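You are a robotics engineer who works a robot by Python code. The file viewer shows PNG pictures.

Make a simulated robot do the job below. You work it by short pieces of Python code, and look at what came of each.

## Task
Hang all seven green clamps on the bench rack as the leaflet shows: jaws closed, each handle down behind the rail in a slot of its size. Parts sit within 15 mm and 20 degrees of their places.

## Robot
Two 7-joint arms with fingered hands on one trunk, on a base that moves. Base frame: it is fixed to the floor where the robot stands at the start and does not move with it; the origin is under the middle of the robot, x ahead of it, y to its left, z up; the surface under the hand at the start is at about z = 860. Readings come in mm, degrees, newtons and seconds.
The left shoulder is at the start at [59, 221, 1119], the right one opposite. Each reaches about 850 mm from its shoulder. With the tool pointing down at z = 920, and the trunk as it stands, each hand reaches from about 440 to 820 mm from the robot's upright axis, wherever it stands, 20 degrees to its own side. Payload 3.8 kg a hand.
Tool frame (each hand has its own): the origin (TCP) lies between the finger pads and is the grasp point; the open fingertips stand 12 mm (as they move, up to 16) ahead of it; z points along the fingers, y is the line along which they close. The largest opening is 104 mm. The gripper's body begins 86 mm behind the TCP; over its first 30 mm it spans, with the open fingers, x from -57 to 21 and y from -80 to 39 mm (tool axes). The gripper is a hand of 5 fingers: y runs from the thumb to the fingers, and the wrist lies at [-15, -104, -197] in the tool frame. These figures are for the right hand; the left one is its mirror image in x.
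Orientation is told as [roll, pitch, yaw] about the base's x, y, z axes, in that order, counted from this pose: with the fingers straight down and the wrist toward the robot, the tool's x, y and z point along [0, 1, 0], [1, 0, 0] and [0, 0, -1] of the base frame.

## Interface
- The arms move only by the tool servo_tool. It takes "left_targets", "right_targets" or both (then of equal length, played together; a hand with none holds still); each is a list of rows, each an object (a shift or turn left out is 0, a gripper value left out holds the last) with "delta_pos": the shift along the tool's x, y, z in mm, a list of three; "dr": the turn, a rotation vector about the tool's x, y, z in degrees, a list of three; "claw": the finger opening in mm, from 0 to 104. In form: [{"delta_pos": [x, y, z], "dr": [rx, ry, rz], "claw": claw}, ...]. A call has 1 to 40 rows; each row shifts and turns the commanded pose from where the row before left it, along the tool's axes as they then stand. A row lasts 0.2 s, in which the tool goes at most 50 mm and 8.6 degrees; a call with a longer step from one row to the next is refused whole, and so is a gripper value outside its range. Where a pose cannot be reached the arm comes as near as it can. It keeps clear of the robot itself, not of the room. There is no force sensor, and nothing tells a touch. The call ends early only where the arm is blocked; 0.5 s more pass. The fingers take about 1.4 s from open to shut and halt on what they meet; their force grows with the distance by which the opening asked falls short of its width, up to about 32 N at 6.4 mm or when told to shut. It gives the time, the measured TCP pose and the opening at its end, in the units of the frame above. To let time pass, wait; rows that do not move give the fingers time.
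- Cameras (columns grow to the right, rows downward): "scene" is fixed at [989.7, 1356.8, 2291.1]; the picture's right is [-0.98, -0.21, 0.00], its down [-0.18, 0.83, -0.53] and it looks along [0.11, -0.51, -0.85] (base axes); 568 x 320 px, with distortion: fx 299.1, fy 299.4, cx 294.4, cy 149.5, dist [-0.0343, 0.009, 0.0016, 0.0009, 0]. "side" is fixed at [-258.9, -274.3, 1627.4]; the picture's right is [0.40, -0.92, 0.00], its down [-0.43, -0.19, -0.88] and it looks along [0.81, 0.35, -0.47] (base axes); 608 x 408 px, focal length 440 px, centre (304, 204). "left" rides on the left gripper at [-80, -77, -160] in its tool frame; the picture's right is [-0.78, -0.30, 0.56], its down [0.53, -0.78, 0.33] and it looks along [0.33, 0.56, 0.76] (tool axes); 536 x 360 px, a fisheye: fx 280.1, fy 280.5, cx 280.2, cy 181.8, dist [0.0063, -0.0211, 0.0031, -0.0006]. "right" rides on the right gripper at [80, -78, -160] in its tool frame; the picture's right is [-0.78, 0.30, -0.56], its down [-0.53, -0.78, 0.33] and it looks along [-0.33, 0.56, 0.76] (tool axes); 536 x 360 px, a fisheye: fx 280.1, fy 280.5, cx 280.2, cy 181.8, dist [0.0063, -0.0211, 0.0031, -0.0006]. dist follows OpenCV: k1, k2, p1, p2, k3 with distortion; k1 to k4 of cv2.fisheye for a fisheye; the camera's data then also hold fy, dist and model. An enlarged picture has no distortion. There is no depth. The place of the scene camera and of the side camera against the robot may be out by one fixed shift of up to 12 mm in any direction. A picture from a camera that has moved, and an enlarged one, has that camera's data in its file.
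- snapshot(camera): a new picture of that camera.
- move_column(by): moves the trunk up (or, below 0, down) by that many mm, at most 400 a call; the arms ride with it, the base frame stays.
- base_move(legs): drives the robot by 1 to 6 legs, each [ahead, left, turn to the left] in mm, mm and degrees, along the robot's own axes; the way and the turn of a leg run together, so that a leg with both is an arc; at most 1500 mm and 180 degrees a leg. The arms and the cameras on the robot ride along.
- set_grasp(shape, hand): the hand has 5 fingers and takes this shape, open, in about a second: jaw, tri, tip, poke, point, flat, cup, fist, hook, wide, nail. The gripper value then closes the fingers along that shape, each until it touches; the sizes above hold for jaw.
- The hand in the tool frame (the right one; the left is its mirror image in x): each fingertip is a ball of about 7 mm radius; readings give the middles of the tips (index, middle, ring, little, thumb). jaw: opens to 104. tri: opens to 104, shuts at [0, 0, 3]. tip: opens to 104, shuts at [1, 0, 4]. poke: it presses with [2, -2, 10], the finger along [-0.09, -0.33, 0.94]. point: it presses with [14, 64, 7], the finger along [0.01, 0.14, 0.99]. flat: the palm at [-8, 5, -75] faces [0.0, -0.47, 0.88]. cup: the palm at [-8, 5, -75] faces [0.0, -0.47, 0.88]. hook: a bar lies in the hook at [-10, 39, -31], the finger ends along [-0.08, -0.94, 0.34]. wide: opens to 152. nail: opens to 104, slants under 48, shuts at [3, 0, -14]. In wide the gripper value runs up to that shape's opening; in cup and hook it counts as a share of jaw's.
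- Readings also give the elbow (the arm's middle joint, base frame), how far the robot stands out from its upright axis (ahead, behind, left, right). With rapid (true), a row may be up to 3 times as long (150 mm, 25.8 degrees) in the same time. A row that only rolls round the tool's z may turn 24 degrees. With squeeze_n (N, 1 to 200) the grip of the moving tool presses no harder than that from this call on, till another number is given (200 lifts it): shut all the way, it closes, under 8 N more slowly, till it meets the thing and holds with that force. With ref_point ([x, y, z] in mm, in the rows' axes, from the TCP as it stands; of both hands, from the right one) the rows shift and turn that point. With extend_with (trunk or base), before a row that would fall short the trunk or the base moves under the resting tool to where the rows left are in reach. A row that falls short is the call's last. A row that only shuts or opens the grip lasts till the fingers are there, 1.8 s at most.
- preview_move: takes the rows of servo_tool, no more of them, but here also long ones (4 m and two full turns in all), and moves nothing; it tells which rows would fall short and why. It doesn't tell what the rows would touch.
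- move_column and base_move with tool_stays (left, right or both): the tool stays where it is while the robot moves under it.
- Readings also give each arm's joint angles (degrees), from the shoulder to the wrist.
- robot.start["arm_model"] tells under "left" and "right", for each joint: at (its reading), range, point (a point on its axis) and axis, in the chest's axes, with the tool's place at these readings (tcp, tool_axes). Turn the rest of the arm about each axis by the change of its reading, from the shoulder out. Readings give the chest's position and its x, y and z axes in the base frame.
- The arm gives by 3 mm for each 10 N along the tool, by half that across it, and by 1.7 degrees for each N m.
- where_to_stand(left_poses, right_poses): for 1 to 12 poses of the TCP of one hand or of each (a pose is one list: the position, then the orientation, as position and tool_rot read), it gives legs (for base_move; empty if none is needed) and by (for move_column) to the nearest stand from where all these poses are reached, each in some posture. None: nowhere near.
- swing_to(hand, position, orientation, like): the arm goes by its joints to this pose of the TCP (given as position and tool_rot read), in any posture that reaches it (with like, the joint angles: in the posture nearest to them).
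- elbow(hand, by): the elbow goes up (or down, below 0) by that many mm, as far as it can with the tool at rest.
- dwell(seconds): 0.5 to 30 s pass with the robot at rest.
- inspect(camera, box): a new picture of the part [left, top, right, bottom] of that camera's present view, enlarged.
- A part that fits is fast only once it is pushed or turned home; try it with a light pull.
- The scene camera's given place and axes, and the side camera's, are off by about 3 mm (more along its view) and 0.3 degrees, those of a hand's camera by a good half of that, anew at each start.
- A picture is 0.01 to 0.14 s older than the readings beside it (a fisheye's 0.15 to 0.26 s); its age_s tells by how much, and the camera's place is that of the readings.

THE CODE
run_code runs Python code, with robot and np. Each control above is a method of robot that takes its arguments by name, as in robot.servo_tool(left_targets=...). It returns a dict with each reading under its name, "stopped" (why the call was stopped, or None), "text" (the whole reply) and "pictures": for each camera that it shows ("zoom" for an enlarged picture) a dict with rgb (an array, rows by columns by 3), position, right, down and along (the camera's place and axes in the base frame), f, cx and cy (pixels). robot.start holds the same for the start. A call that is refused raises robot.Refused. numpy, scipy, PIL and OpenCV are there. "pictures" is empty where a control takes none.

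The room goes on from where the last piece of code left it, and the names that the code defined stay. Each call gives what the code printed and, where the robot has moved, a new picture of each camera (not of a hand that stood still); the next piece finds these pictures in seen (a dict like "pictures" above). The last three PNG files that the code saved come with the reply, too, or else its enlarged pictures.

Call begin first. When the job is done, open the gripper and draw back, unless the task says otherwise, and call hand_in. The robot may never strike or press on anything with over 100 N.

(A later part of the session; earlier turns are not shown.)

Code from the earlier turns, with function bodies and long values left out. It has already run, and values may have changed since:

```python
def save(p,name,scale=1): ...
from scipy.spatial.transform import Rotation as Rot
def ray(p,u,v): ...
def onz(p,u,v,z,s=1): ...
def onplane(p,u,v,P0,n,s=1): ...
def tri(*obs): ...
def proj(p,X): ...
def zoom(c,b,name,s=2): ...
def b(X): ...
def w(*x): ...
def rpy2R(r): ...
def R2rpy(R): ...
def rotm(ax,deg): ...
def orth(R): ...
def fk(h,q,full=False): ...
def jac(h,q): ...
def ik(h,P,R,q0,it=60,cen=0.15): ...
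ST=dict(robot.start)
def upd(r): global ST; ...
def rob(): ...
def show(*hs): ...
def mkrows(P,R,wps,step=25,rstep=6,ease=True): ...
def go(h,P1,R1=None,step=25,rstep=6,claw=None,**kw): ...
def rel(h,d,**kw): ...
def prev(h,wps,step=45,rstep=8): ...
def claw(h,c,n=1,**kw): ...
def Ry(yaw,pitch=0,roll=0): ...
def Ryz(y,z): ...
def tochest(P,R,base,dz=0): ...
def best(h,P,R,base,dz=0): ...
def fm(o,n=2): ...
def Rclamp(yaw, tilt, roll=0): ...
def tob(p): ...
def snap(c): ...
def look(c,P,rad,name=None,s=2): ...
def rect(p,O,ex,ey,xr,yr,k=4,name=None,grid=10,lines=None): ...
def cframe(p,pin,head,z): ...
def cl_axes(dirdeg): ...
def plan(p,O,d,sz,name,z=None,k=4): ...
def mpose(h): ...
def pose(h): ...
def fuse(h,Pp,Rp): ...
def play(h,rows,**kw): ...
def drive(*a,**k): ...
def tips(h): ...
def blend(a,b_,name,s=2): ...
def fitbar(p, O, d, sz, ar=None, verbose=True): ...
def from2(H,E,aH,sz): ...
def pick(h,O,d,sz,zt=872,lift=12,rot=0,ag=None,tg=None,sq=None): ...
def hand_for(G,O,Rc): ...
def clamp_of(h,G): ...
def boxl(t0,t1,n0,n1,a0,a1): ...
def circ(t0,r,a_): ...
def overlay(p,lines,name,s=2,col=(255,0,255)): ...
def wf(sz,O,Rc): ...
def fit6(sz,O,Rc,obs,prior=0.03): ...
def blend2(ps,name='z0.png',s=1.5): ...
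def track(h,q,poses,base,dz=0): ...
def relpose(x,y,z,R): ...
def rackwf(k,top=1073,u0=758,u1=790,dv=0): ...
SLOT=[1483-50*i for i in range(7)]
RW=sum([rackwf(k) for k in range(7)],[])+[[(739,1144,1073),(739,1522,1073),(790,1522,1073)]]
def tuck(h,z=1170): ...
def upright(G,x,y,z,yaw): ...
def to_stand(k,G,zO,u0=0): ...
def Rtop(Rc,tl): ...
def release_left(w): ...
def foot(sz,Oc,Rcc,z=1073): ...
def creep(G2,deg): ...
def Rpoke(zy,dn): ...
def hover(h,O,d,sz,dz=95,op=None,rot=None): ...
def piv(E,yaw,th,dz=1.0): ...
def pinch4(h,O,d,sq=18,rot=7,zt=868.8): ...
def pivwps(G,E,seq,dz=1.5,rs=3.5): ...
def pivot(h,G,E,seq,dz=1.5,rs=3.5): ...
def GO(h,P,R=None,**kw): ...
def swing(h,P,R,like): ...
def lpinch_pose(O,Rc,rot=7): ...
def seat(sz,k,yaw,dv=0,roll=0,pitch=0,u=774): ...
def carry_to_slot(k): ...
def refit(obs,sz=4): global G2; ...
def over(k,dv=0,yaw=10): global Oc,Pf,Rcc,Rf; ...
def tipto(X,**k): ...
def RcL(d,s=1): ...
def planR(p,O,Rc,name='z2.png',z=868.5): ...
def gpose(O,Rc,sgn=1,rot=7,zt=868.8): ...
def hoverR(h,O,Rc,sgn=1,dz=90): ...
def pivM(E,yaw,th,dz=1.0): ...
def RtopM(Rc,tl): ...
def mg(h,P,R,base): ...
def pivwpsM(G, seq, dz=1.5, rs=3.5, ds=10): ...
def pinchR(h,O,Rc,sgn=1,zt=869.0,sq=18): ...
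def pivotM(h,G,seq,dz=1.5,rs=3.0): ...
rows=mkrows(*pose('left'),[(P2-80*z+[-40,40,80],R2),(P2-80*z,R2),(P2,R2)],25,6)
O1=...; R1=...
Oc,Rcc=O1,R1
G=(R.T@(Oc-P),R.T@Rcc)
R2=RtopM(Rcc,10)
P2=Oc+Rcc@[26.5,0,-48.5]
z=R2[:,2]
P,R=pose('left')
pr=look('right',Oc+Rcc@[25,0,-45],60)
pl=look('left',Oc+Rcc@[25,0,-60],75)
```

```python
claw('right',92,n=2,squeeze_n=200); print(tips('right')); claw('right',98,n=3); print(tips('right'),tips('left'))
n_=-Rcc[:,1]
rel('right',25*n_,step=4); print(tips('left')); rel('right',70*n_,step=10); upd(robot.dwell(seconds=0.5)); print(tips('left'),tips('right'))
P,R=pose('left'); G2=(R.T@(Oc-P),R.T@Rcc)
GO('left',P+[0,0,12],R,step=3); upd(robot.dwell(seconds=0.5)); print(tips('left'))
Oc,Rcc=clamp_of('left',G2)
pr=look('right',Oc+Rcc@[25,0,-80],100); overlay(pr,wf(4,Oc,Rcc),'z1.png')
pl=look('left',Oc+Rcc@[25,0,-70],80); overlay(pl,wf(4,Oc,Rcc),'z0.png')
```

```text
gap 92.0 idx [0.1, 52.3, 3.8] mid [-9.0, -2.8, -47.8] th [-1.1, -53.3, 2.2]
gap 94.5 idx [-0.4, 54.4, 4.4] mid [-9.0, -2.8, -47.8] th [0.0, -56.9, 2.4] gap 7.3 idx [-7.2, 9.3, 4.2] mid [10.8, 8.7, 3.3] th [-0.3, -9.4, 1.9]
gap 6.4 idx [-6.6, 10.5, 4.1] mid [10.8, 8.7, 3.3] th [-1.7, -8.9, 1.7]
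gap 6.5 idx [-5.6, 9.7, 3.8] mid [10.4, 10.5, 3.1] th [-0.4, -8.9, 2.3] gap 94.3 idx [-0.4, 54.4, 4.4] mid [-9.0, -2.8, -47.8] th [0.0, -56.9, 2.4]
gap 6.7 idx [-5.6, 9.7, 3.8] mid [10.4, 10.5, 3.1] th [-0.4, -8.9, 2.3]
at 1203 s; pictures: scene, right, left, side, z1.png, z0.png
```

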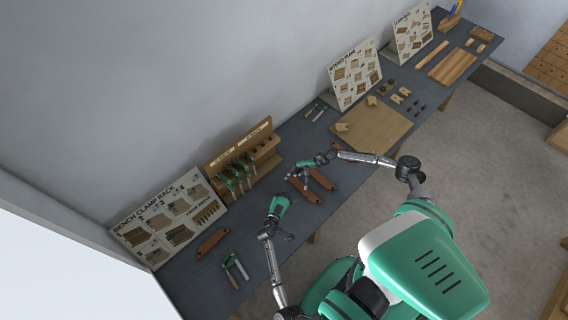

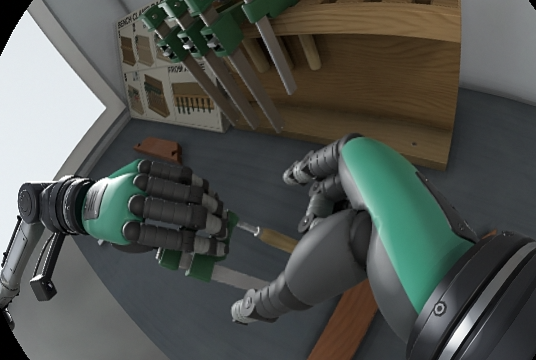

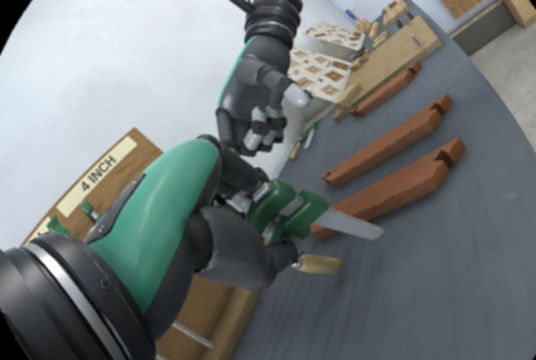

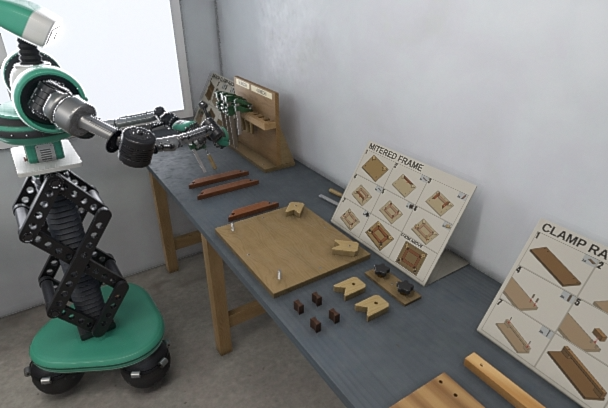

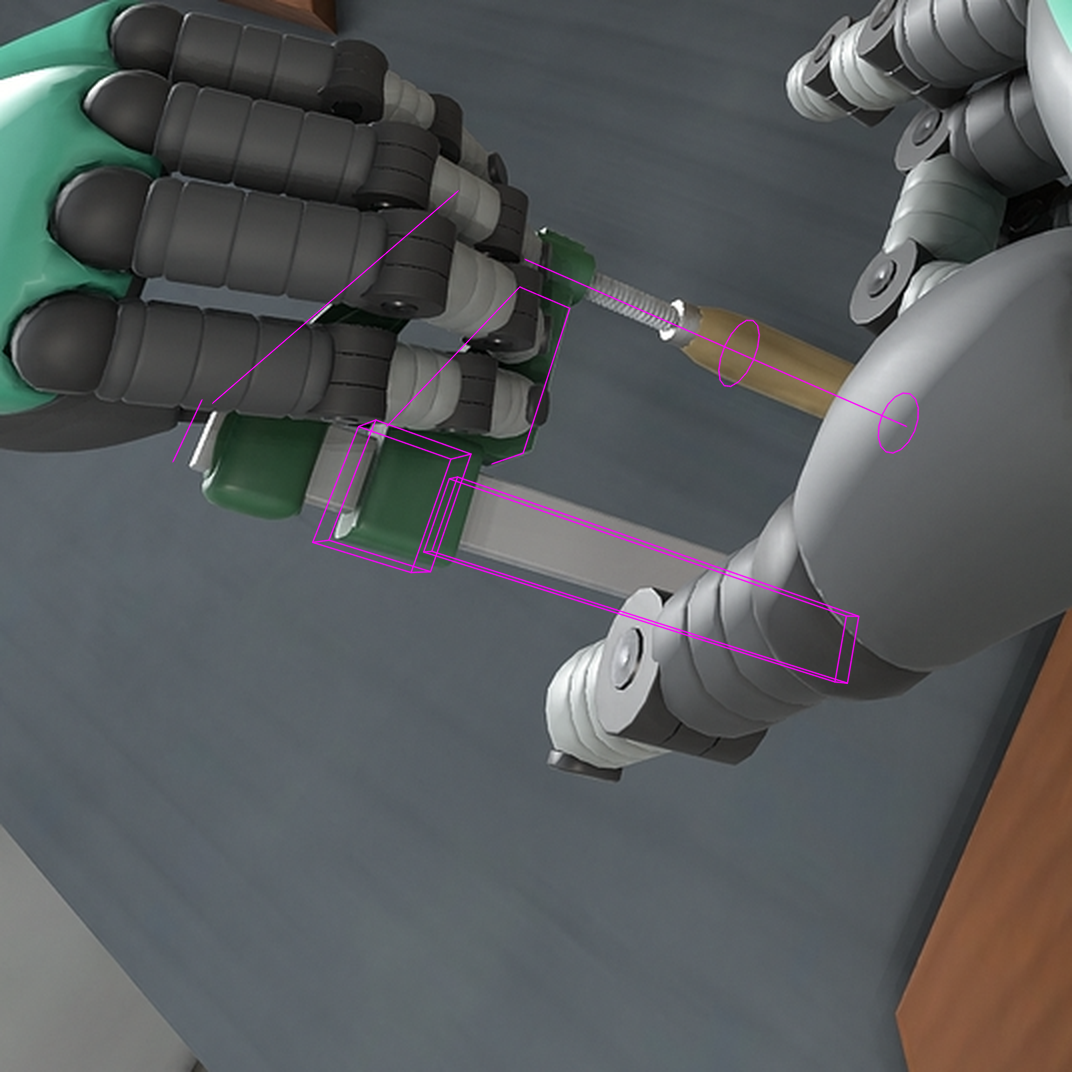

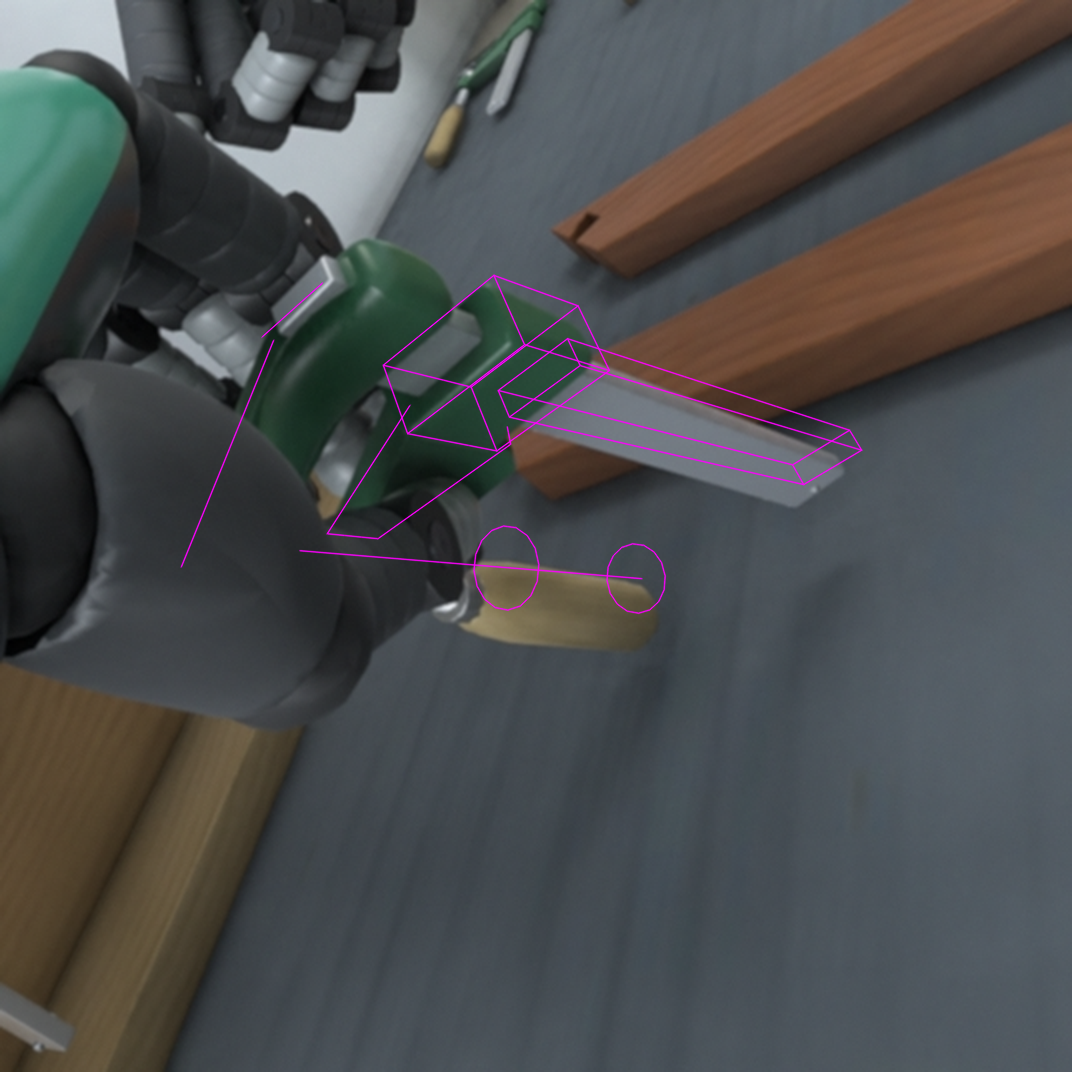

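```python
GO('right',[400,1090,1060],Ry(0,0,85),step=20,rstep=5)
rows=mkrows(*pose('left'),pivwpsM(G2,[(555,1275,17,55),(555,1290,17,90)],dz=13,rs=2.5),50,8,ease=False)
tx=robot.preview_move(left_targets=rows)['text']; print(tx[:100])
if 'every row' in tx: play('left',rows)
upd(robot.dwell(seconds=1)); print(tips('left')); show()
Oc,Rcc=clamp_of('left',G2)
pr=look('right',Oc+Rcc@[25,0,-80],105); overlay(pr,wf(4,Oc,Rcc),'z1.png')
pl=look('left',Oc+Rcc@[25,0,-70],80); overlay(pl,wf(4,Oc,Rcc),'z0.png')
```

```text
every row is in reach
left fingertips at the last pose, as now bent (base frame): [[1131.0, 771.0, 9
gap 6.7 idx [-5.6, 9.7, 3.8] mid [10.4, 10.5, 3.1] th [-0.4, -8.9, 2.3]
t 1210.6 robot [  -9.5 1334.3    1.5] chest [ -28.2 1333.4 1278.9] travel [-351.0, 105.0] out [592.0, 373.0, 362.0, 549.0]
left [ 527.3 1273.5  984. ] rpy [  9.9  -0.1 -73.1] gap 6.7 q [ 53.  10. -52.  78.  54. -69. -30.] elbow [ 243. 1588. 1112.]
right [ 400.  1089.6 1059.6] rpy [85.1  0.   0.1] gap 94.3 q [-28.  61.  11. 107. 157. -42. -17.] elbow [ -19.  857. 1144.]
at 1211 s; pictures: scene, right, left, side, z1.png, z0.png
```

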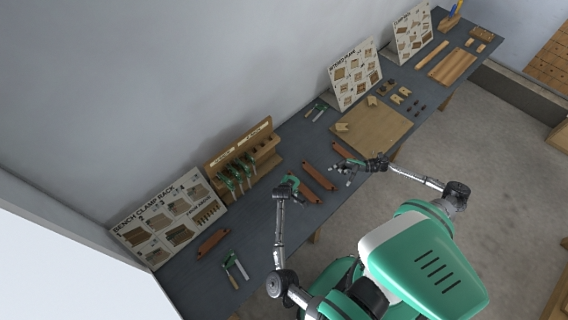

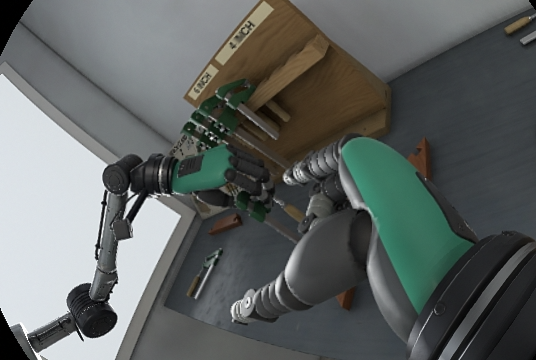

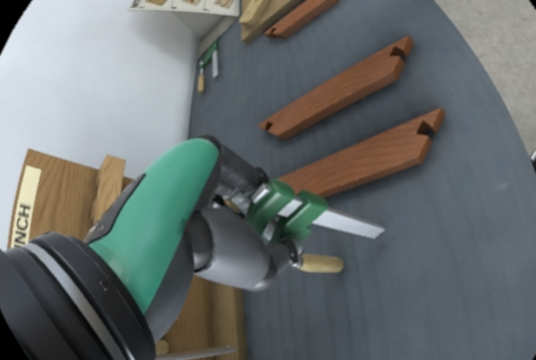

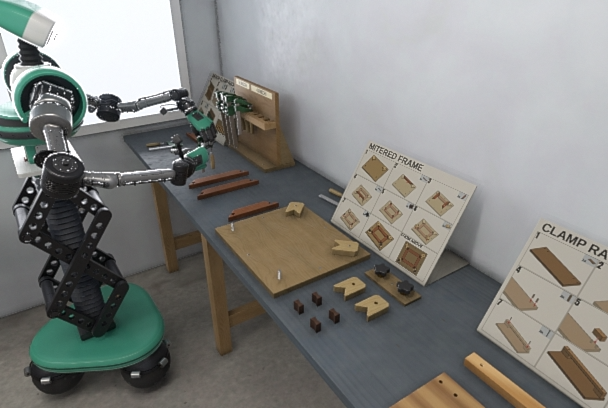

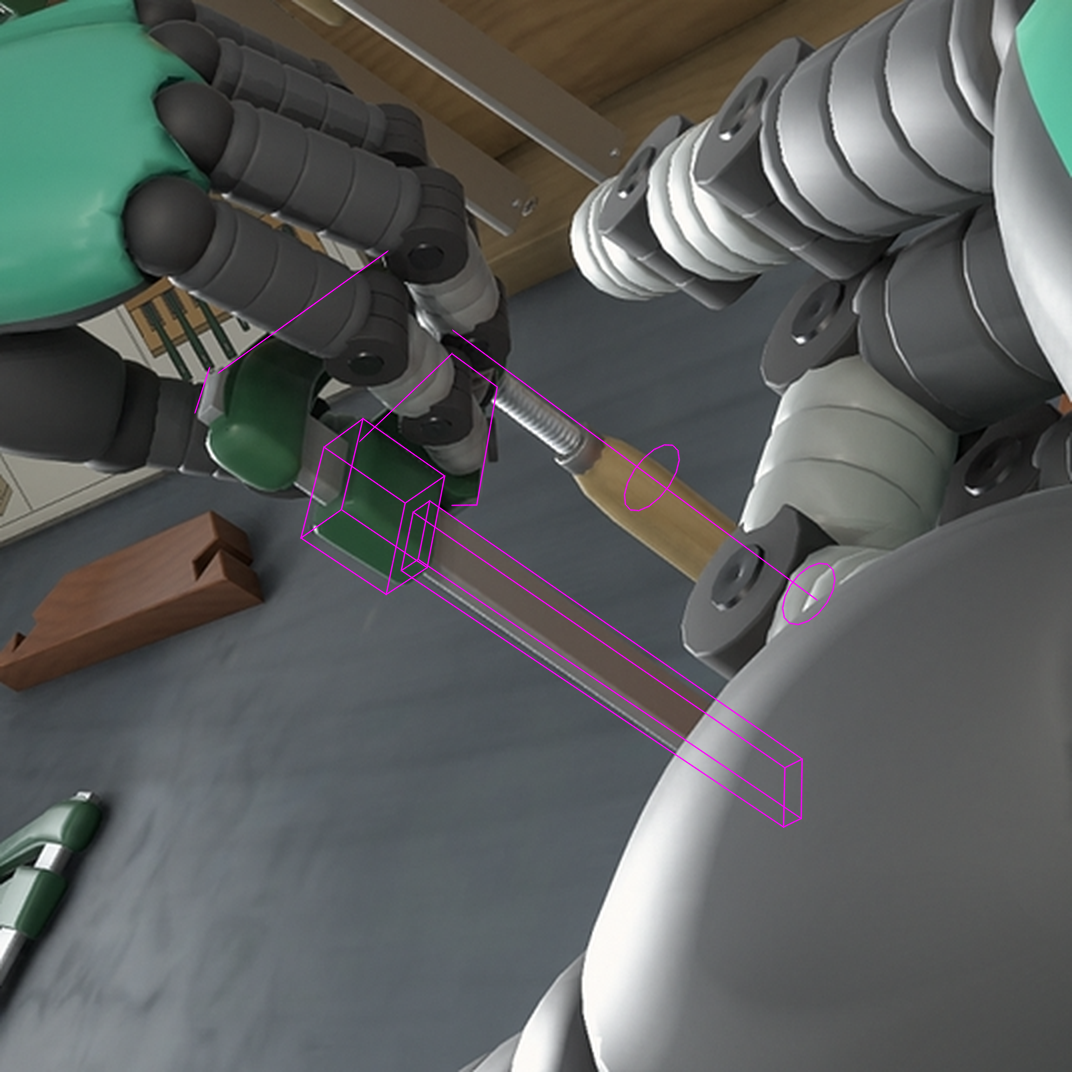

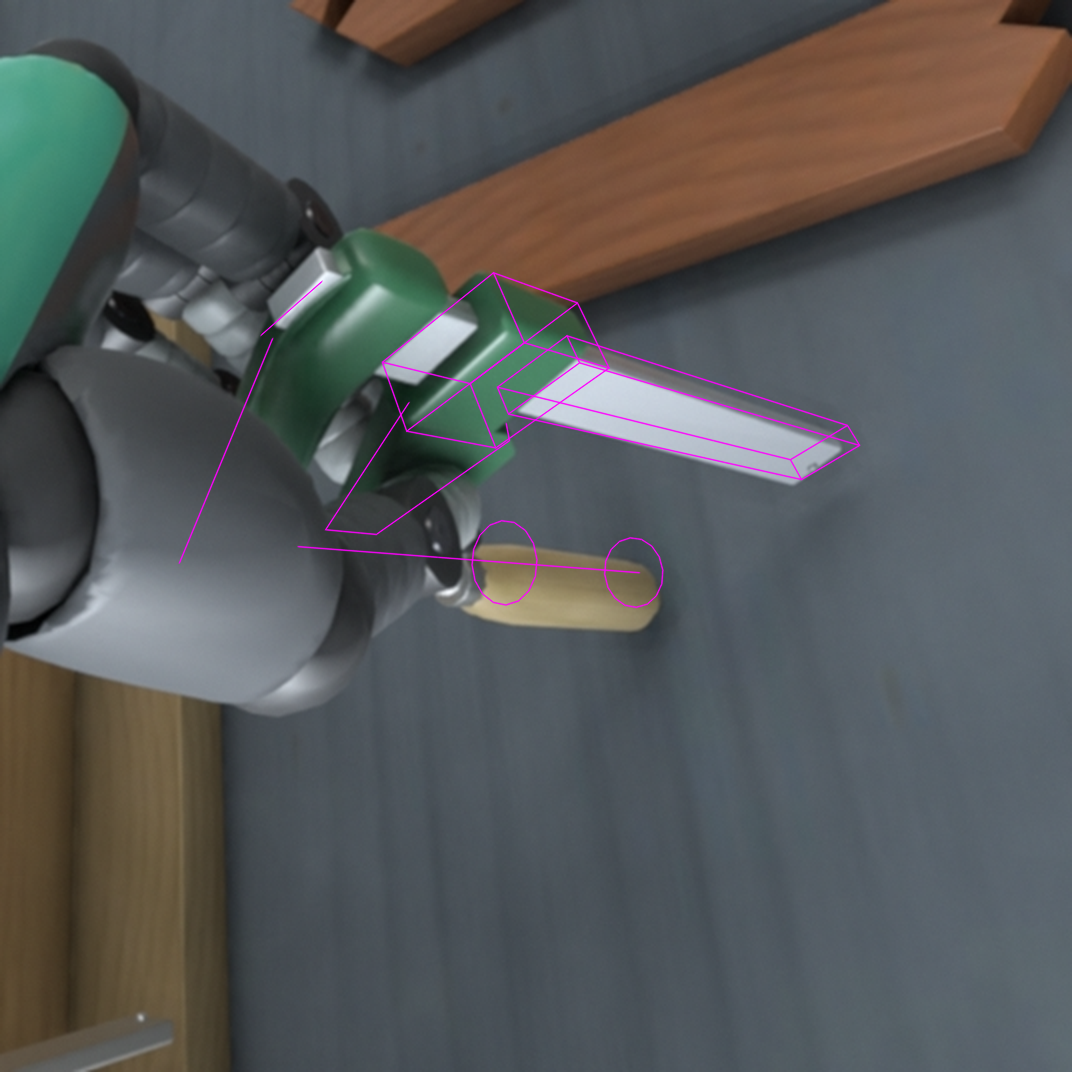

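```python
def refitH(h,obs):
    global G2,Oc,Rcc
    O1,R1=fit6(4,Oc,Rcc,obs,prior=0.02); print(np.degrees(Rot.from_matrix(Rcc.T@R1).as_rotvec()),Rcc.T@(O1-Oc))
    P,R=pose(h); G2=(R.T@(O1-P),R.T@R1); Oc,Rcc=O1,R1; print([R1.T@(P+R@ST[h+'_fingertips'][i]-O1) for i in (0,1,4)])
refitH('left',[(pr,'top',208,398),(pr,'fer',577,455),(pr,(0,0,-53),432,545),(pl,'top',302,287),(pl,'pin+',813,466),(pl,'hc',632,597),(pl,'fer',462,583)])
overlay(pr,wf(4,Oc,Rcc),'z1.png'); overlay(pl,wf(4,Oc,Rcc),'z0.png')
for yaw in (0,6):
    Pf,Rf=hand_for(G2,*seat(4,4,yaw,pitch=-2,u=769)); print(yaw,Pf,R2rpy(Rf),'heel',[(Pf+Rf@x).round() for x in ([58,-20,-88],[58,20,-70],[52,30,-40],[50,10,-12])],'thumb',[(Pf+Rf@x).round() for x in ([0,-33,-20],[0,-40,-40],[0,-46,-53])])
    for base in ([0,1353,-48],[0,1320,-40],[0,1300,-30],[10,1260,-30]):
        print('  ',base,[[(round(m),np.round(q).astype(int).tolist()) for m,q in best('left',Pf+[0,0,dz],Rf,np.array(base,float))][:2] for dz in (0,112)])
```

```text
O [ 499.6 1263.2 1032.9] rpy [ 0.3 -1.7 24.1] res [0.2 1.  1.2 0.6 0.8 0.7 0.8]
[ 0.4 -1.8  7.1] [-2.8 -1.9 -0. ]
[array([ 21.8, -11.2, -54.2]), array([ 37.3, -13.9, -51.2]), array([ 29.1,   6.7, -52.2])]
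0 [ 739.  1279.4 1086.2] [ 10.2  -0.3 -97.3] heel [array([ 783., 1295., 1183.]), array([ 781., 1254., 1165.]), array([ 779., 1244., 1135.]), array([ 785., 1264., 1107.])] thumb [array([ 740., 1313., 1106.]), array([ 737., 1320., 1125.]), array([ 736., 1326., 1138.])]
   [0, 1353, -48] [[(35, [52, 60, -28, 61, 88, -80, -64]), (28, [47, 53, -11, 61, -105, 87, 115])], [(26, [74, 60, -39, 56, 89, -89, -60]), (22, [-43, 125, 24, 56, -23, 65, 103])]]
   [0, 1320, -40] [[(43, [77, 57, -69, 52, -71, 72, 109]), (33, [62, 51, -35, 52, 86, -82, -70])], [(33, [94, 54, -75, 46, -71, 82, 113]), (25, [81, 49, -45, 46, 88, -90, -66])]]
   [0, 1300, -30] [[(29, [75, 32, -42, 31, 83, -82, -80]), (29, [80, 35, -60, 31, -81, 78, 100])], [(9, [96, 26, -61, 11, -85, 89, 97]), (9, [95, 25, -44, 11, 78, -90, -83])]]
   [10, 1260, -30] [[(41, [83, 47, -77, 43, -66, 74, 101]), (31, [70, 41, -41, 43, 87, -84, -77])], [(31, [97, 42, -81, 35, -65, 84, 104]), (23, [87, 39, -48, 35, 88, -92, -74])]]
6 [ 739.4 1276.3 1086.2] [ 10.2  -0.3 -91.3] heel [array([ 781., 1296., 1183.]), array([ 784., 1256., 1165.]), array([ 783., 1246., 1135.]), array([ 786., 1265., 1107.])] thumb [array([ 737., 1309., 1106.]), array([ 733., 1317., 1125.]), array([ 731., 1323., 1138.])]
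   [0, 1353, -48] [[(38, [48, 61, -25, 65, 85, -77, -56]), (30, [44, 52, -8, 65, -108, 85, 122])], [(28, [71, 61, -37, 60, 86, -87, -53]), (24, [-41, 123, 26, 60, -31, 60, 113])]]
   [0, 1320, -40] [[(48, [77, 60, -70, 57, -73, 67, 117]), (36, [59, 51, -33, 57, 83, -79, -62])], [(36, [93, 56, -74, 51, -74, 79, 121]), (27, [78, 51, -42, 52, 85, -88, -58])]]
   [0, 1300, -30] [[(38, [86, 41, -84, 40, -64, 68, 108]), (36, [71, 35, -40, 40, 81, -79, -70])], [(28, [90, 33, -57, 30, -89, 85, 111]), (27, [88, 32, -44, 30, 80, -88, -69])]]
   [10, 1260, -30] [[(46, [83, 50, -79, 49, -67, 69, 110]), (34, [66, 43, -39, 50, 84, -81, -69])], [(36, [98, 46, -84, 43, -65, 79, 113]), (26, [83, 41, -46, 43, 86, -89, -66])]]
at 1211 s; pictures: z1.png, z0.png
```

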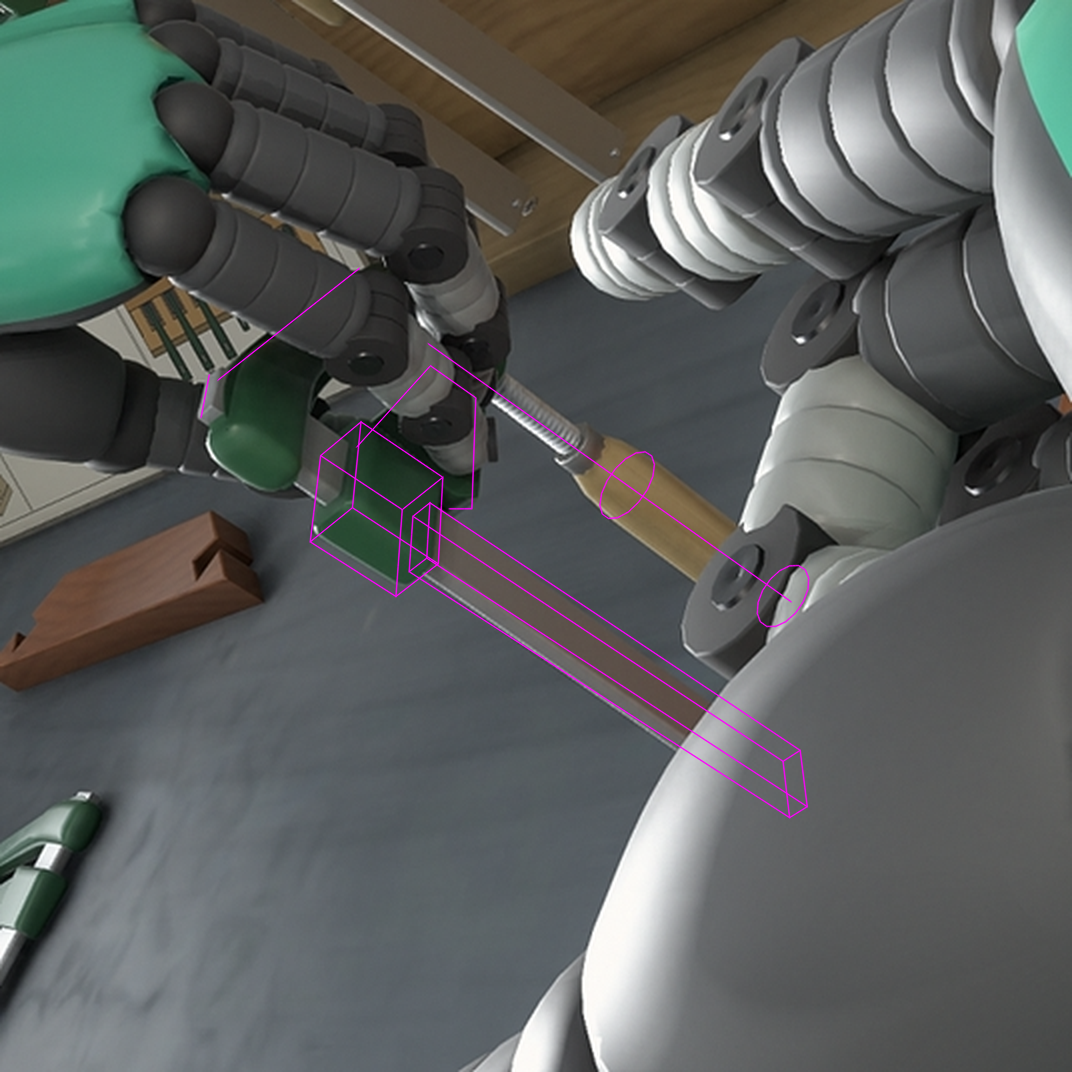

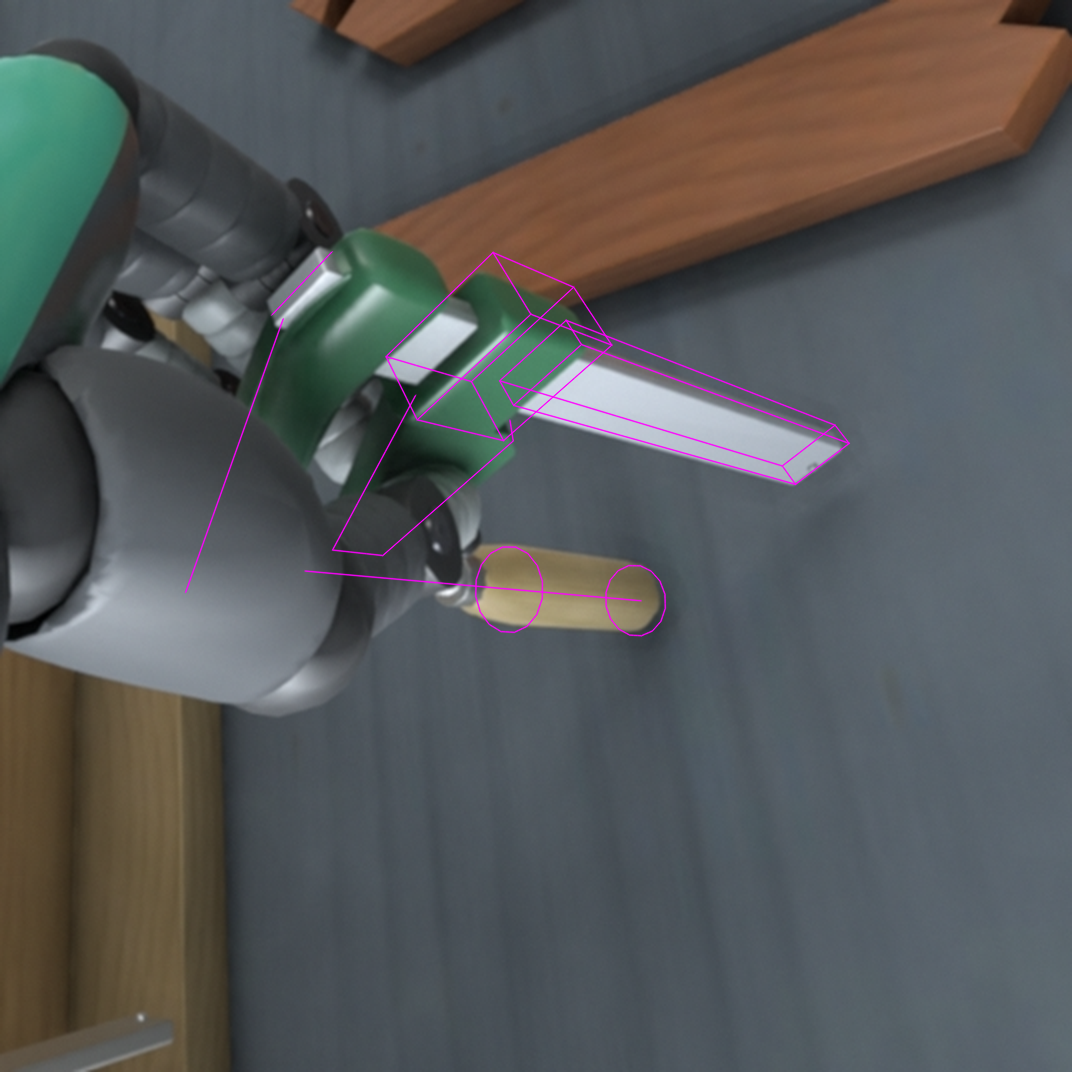

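```python
ps=snap('scene')
def onz(p,u,v,z):
    c,d=ray(p,u,v); return c+d*(z-c[2])/d[2]
print('leg',onz(ps,313,243,0),'base pts',[ (onz(ps,u,v,200)-[rob()[0],rob()[1],0]).round() for u,v in ((350,257),(330,265),(305,295),(298,312))])
P,R=pose('left'); GO('left',P+[-20,0,50],R,step=10)
GO('right',*relpose(400,-200,1130,Ry(20,0,85)),step=20,rstep=6)
GO('left',*hand_for(G2,*relpose(450,260,1110,Rclamp(30,0))),step=14,rstep=3); print(tips('left')); show()
```

```text
leg [ 410.  1163.7    0. ] base pts [array([ 151., -236.,  200.]), array([ 212., -101.,  200.]), array([201., 147., 200.]), array([164., 247., 200.])]
gap 7.5 idx [-5.0, 10.3, 4.2] mid [12.0, 10.1, 3.3] th [-0.4, -8.9, 2.3]
t 1220.2 robot [  -9.5 1334.3    1.5] chest [ -28.6 1333.4 1280.9] travel [-351.0, 105.0] out [535.0, 373.0, 543.0, 543.0]
left [ 458.9 1619.1 1060.7] rpy [  8.2  -0.5 -65.7] gap 7.5 q [ 33.  59. -19. 104.  87. -78. -45.] elbow [ 103. 1802. 1157.]
right [ 395.8 1144.8 1130.1] rpy [85.   0.  21.6] gap 94.3 q [ -0.  59.  -2. 104. 142. -60.   3.] elbow [  48.  865. 1128.]
at 1220 s; pictures: scene, right, left, side
```

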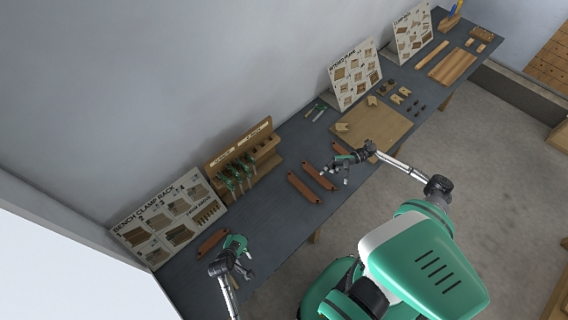

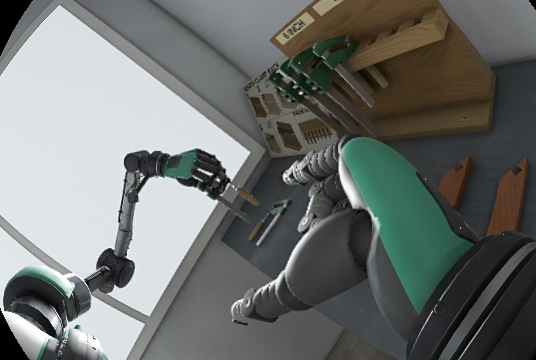

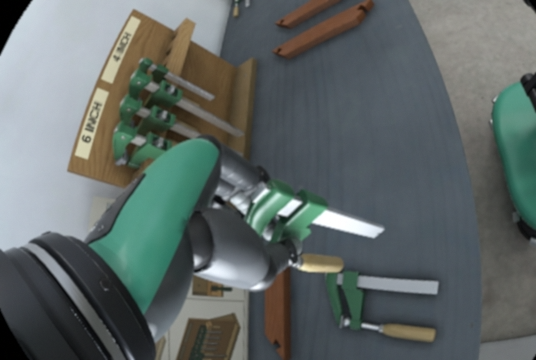

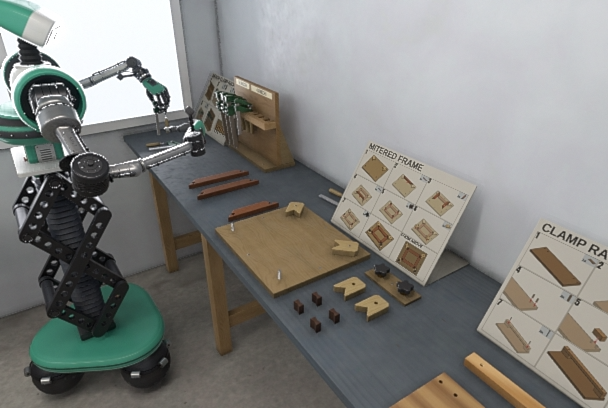

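```python
r=drive(0,1330,-44); print(r.get('stopped'),rob(),tips('left'))
Pf,Rf=hand_for(G2,*seat(4,4,6,pitch=-2,u=769))
GO('left',Pf+[-170,20,120],Rf,step=14,rstep=3); GO('left',Pf+[-45,0,116],Rf,step=10); show()
rows=mkrows(*pose('right'),[(np.array([430,SLOT[4]-190,1070.]),Ry(-30,0,95))],25,6); tx=robot.preview_move(right_targets=rows)['text']; print(tx[:300])
if 'every row' in tx: play('right',rows)
upd(robot.dwell(seconds=0.5)); show(); print(tips('left'))
Oc,Rcc=clamp_of('left',G2)
pr=look('right',Oc+Rcc@[25,0,-90],110); pl=look('left',Oc+Rcc@[25,0,-80],85)
overlay(pl,wf(4,Oc,Rcc)+RW,'z0.png'); overlay(pr,wf(4,Oc,Rcc),'z1.png')
```

```text
None [   0.5 1327.2  -43.6] gap 7.0 idx [-5.8, 10.1, 3.2] mid [12.0, 10.1, 3.3] th [-0.4, -8.9, 2.3]
t 1230.2 robot [   0.6 1327.3  -43.6] chest [ -14.3 1343.4 1280.8] travel [-351.0, 105.0] out [594.0, 376.0, 552.0, 543.0]
left [ 694.2 1276.6 1201.5] rpy [ 10.3  -0.3 -91.3] gap 6.8 q [ 62.  58. -21.  75.  81. -92. -47.] elbow [ 447. 1545. 1226.]
right [ 153.   908.5 1129.5] rpy [ 85.1   0.1 -23.6] gap 94.3 q [ -0.  59.  -2. 104. 142. -60.   3.] elbow [-291.  956. 1126.]
every row is in reach
right fingertips at the last pose, as now bent (base frame): [[984.0, 635.0, 1071.0], [913.0, 663.0, 1058.0], [905.0, 663.0, 1041.0], [900.0, 662.0, 1029.0], [932.0, 733.0, 1071.0]]
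t 1234.4 robot [   0.6 1327.3  -43.6] chest [ -14.1 1343.5 1280.6] travel [-351.0, 105.0] out [593.0, 376.0, 552.0, 363.0]
left [ 694.2 1276.6 1201.5] rpy [ 10.3  -0.3 -91.3] gap 6.9 q [ 62.  58. -21.  75.  81. -92. -47.] elbow [ 446. 1546. 1225.]
right [ 429.6 1093.4 1070.4] rpy [ 95.1  -0.1 -30. ] gap 94.3 q [ 26.  17. -42.  89. 115. -27.   9.] elbow [ -88. 1014. 1027.]
gap 6.9 idx [-5.4, 9.5, 4.4] mid [11.3, 9.3, 2.9] th [-0.4, -8.9, 2.3]
at 1234 s; pictures: scene, right, left, side, z0.png, z1.png
```

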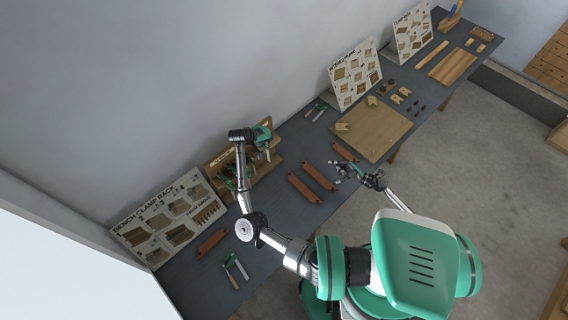

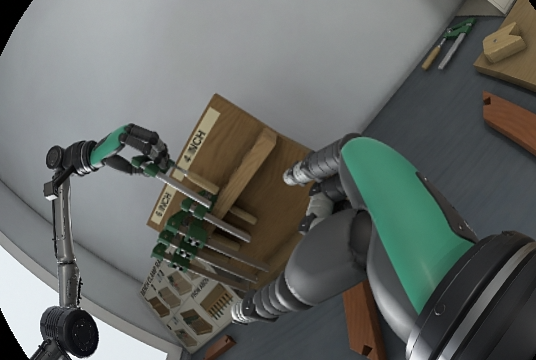

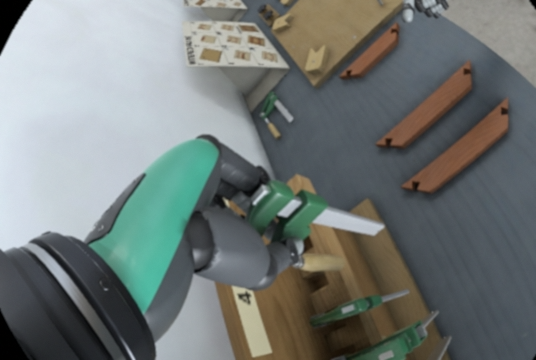

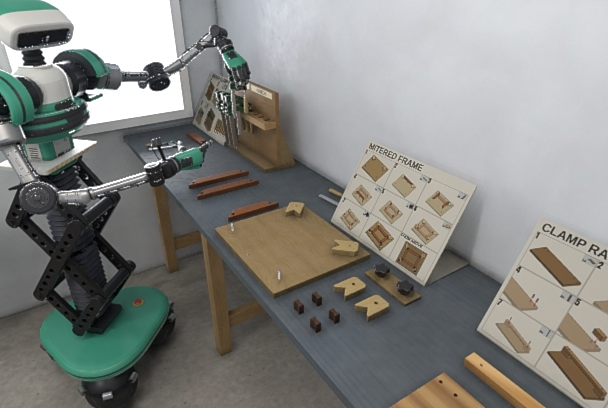

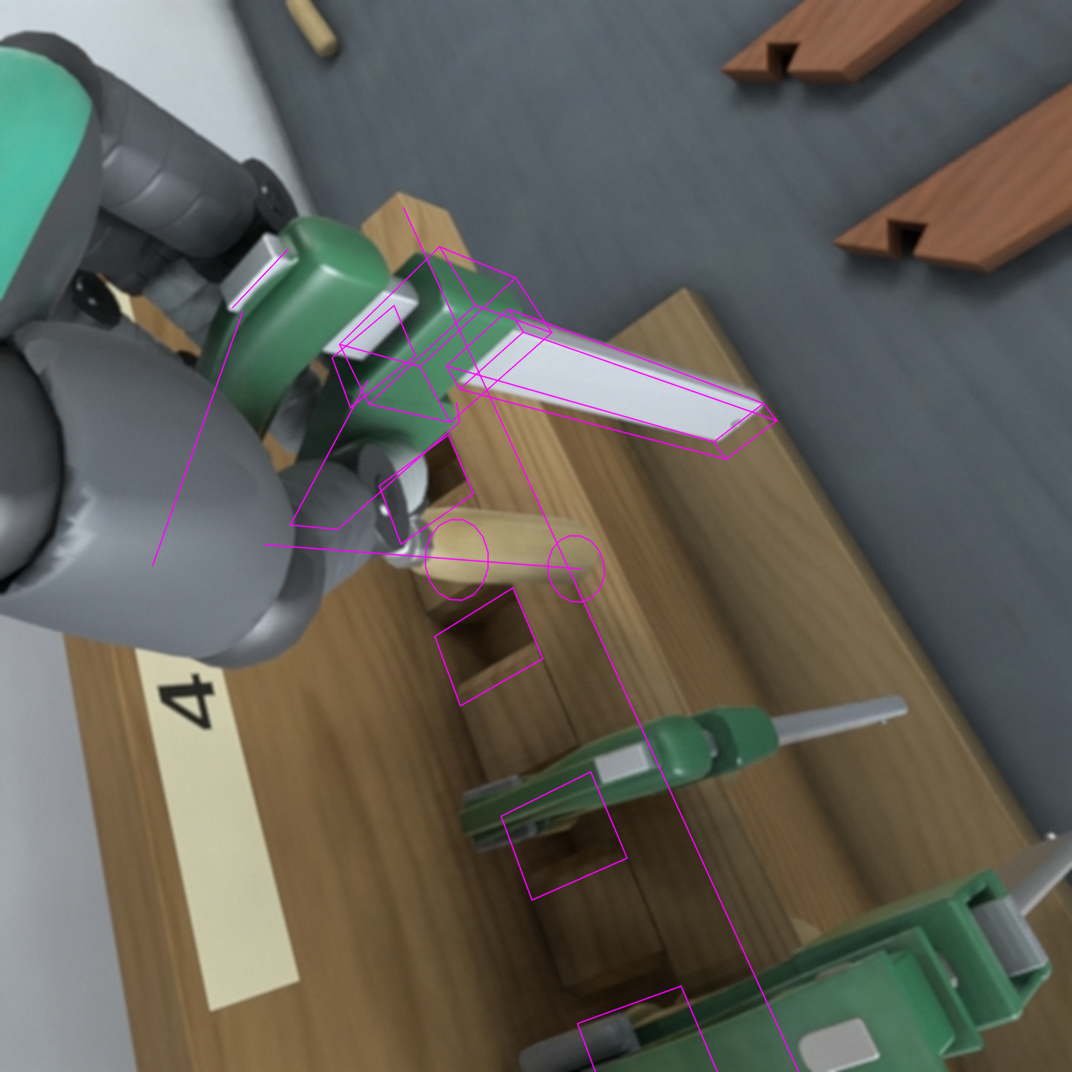

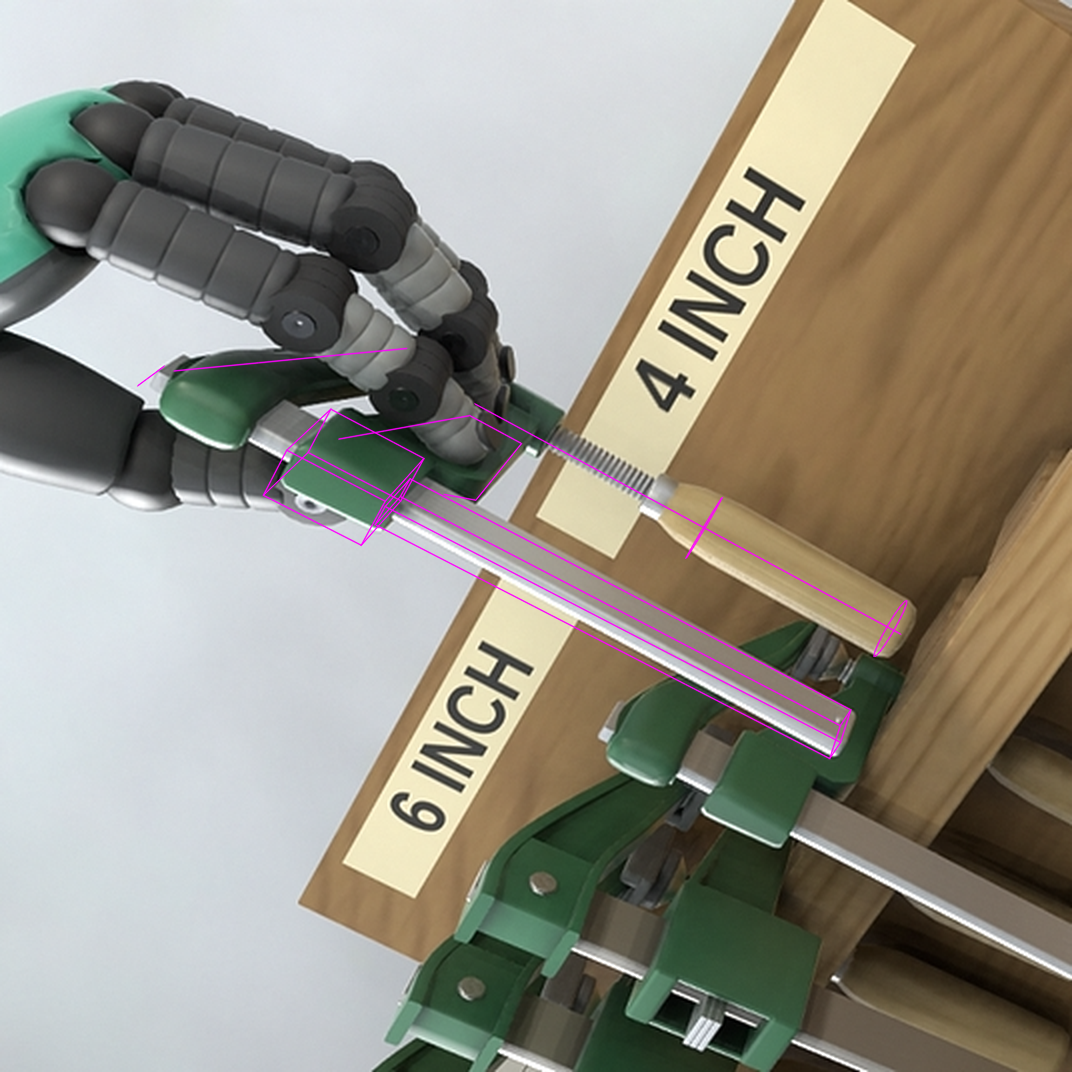

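```python
refitH('left',[(pr,'top',158,378),(pr,'fer',660,497),(pr,'pin-',838,719),(pr,'hc',890,625),(pl,'top',256,272),(pl,'pin+',737,422),(pl,'hc',570,551),(pl,'fer',412,541)])
def overL(k,dv=0,yaw=6,u=769):
    global Pf,Rf,Oc,Rcc
    Pf,Rf=hand_for(G2,*seat(4,k,yaw,pitch=-2,u=u,dv=dv)); print(Pf,R2rpy(Rf))
    print('heel',[ (Pf+Rf@x).round() for x in ([58,-20,-88],[58,20,-70],[52,30,-40],[50,10,-12])])
    GO('left',Pf+[-10,0,114],Rf,step=7,rstep=2); GO('left',Pf+[0,0,106],Rf,step=4); upd(robot.dwell(seconds=0.5))
    Oc,Rcc=clamp_of('left',G2); HE=Oc+Rcc@[57.5,0,-164]; print(HE,tips('left'))
    pl=look('left',HE,38); overlay(pl,wf(4,Oc,Rcc)+RW+foot(4,Oc,Rcc),'z0.png')
    pr=look('right',Oc+Rcc@[25,0,-90],110); overlay(pr,wf(4,Oc,Rcc),'z1.png')
overL(4,dv=0.5)
```

```text
O [ 664.7 1274.5 1249.9] rpy [-0.5 -1.3  5.6] res [0.9 0.9 1.8 1.3 0.9 1.8 0.7 1.1]
[-0.6  0.8 -0.4] [ 0.2 -1.2 -0.3]
[array([ 22.7,  -9.1, -54.3]), array([ 38.9, -10.8, -50.2]), array([ 29.5,   8.6, -51.4])]
[ 739.7 1278.7 1086.9] [ 10.9   0.3 -90.8]
heel [array([ 780., 1298., 1184.]), array([ 783., 1258., 1166.]), array([ 783., 1248., 1136.]), array([ 786., 1268., 1108.])]
[ 772.4 1283.  1079.2] gap 6.9 idx [-4.5, 10.1, 3.9] mid [11.4, 8.4, 3.1] th [-0.4, -8.9, 2.3]
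at 1239 s; pictures: scene, left, side, z0.png, z1.png
```

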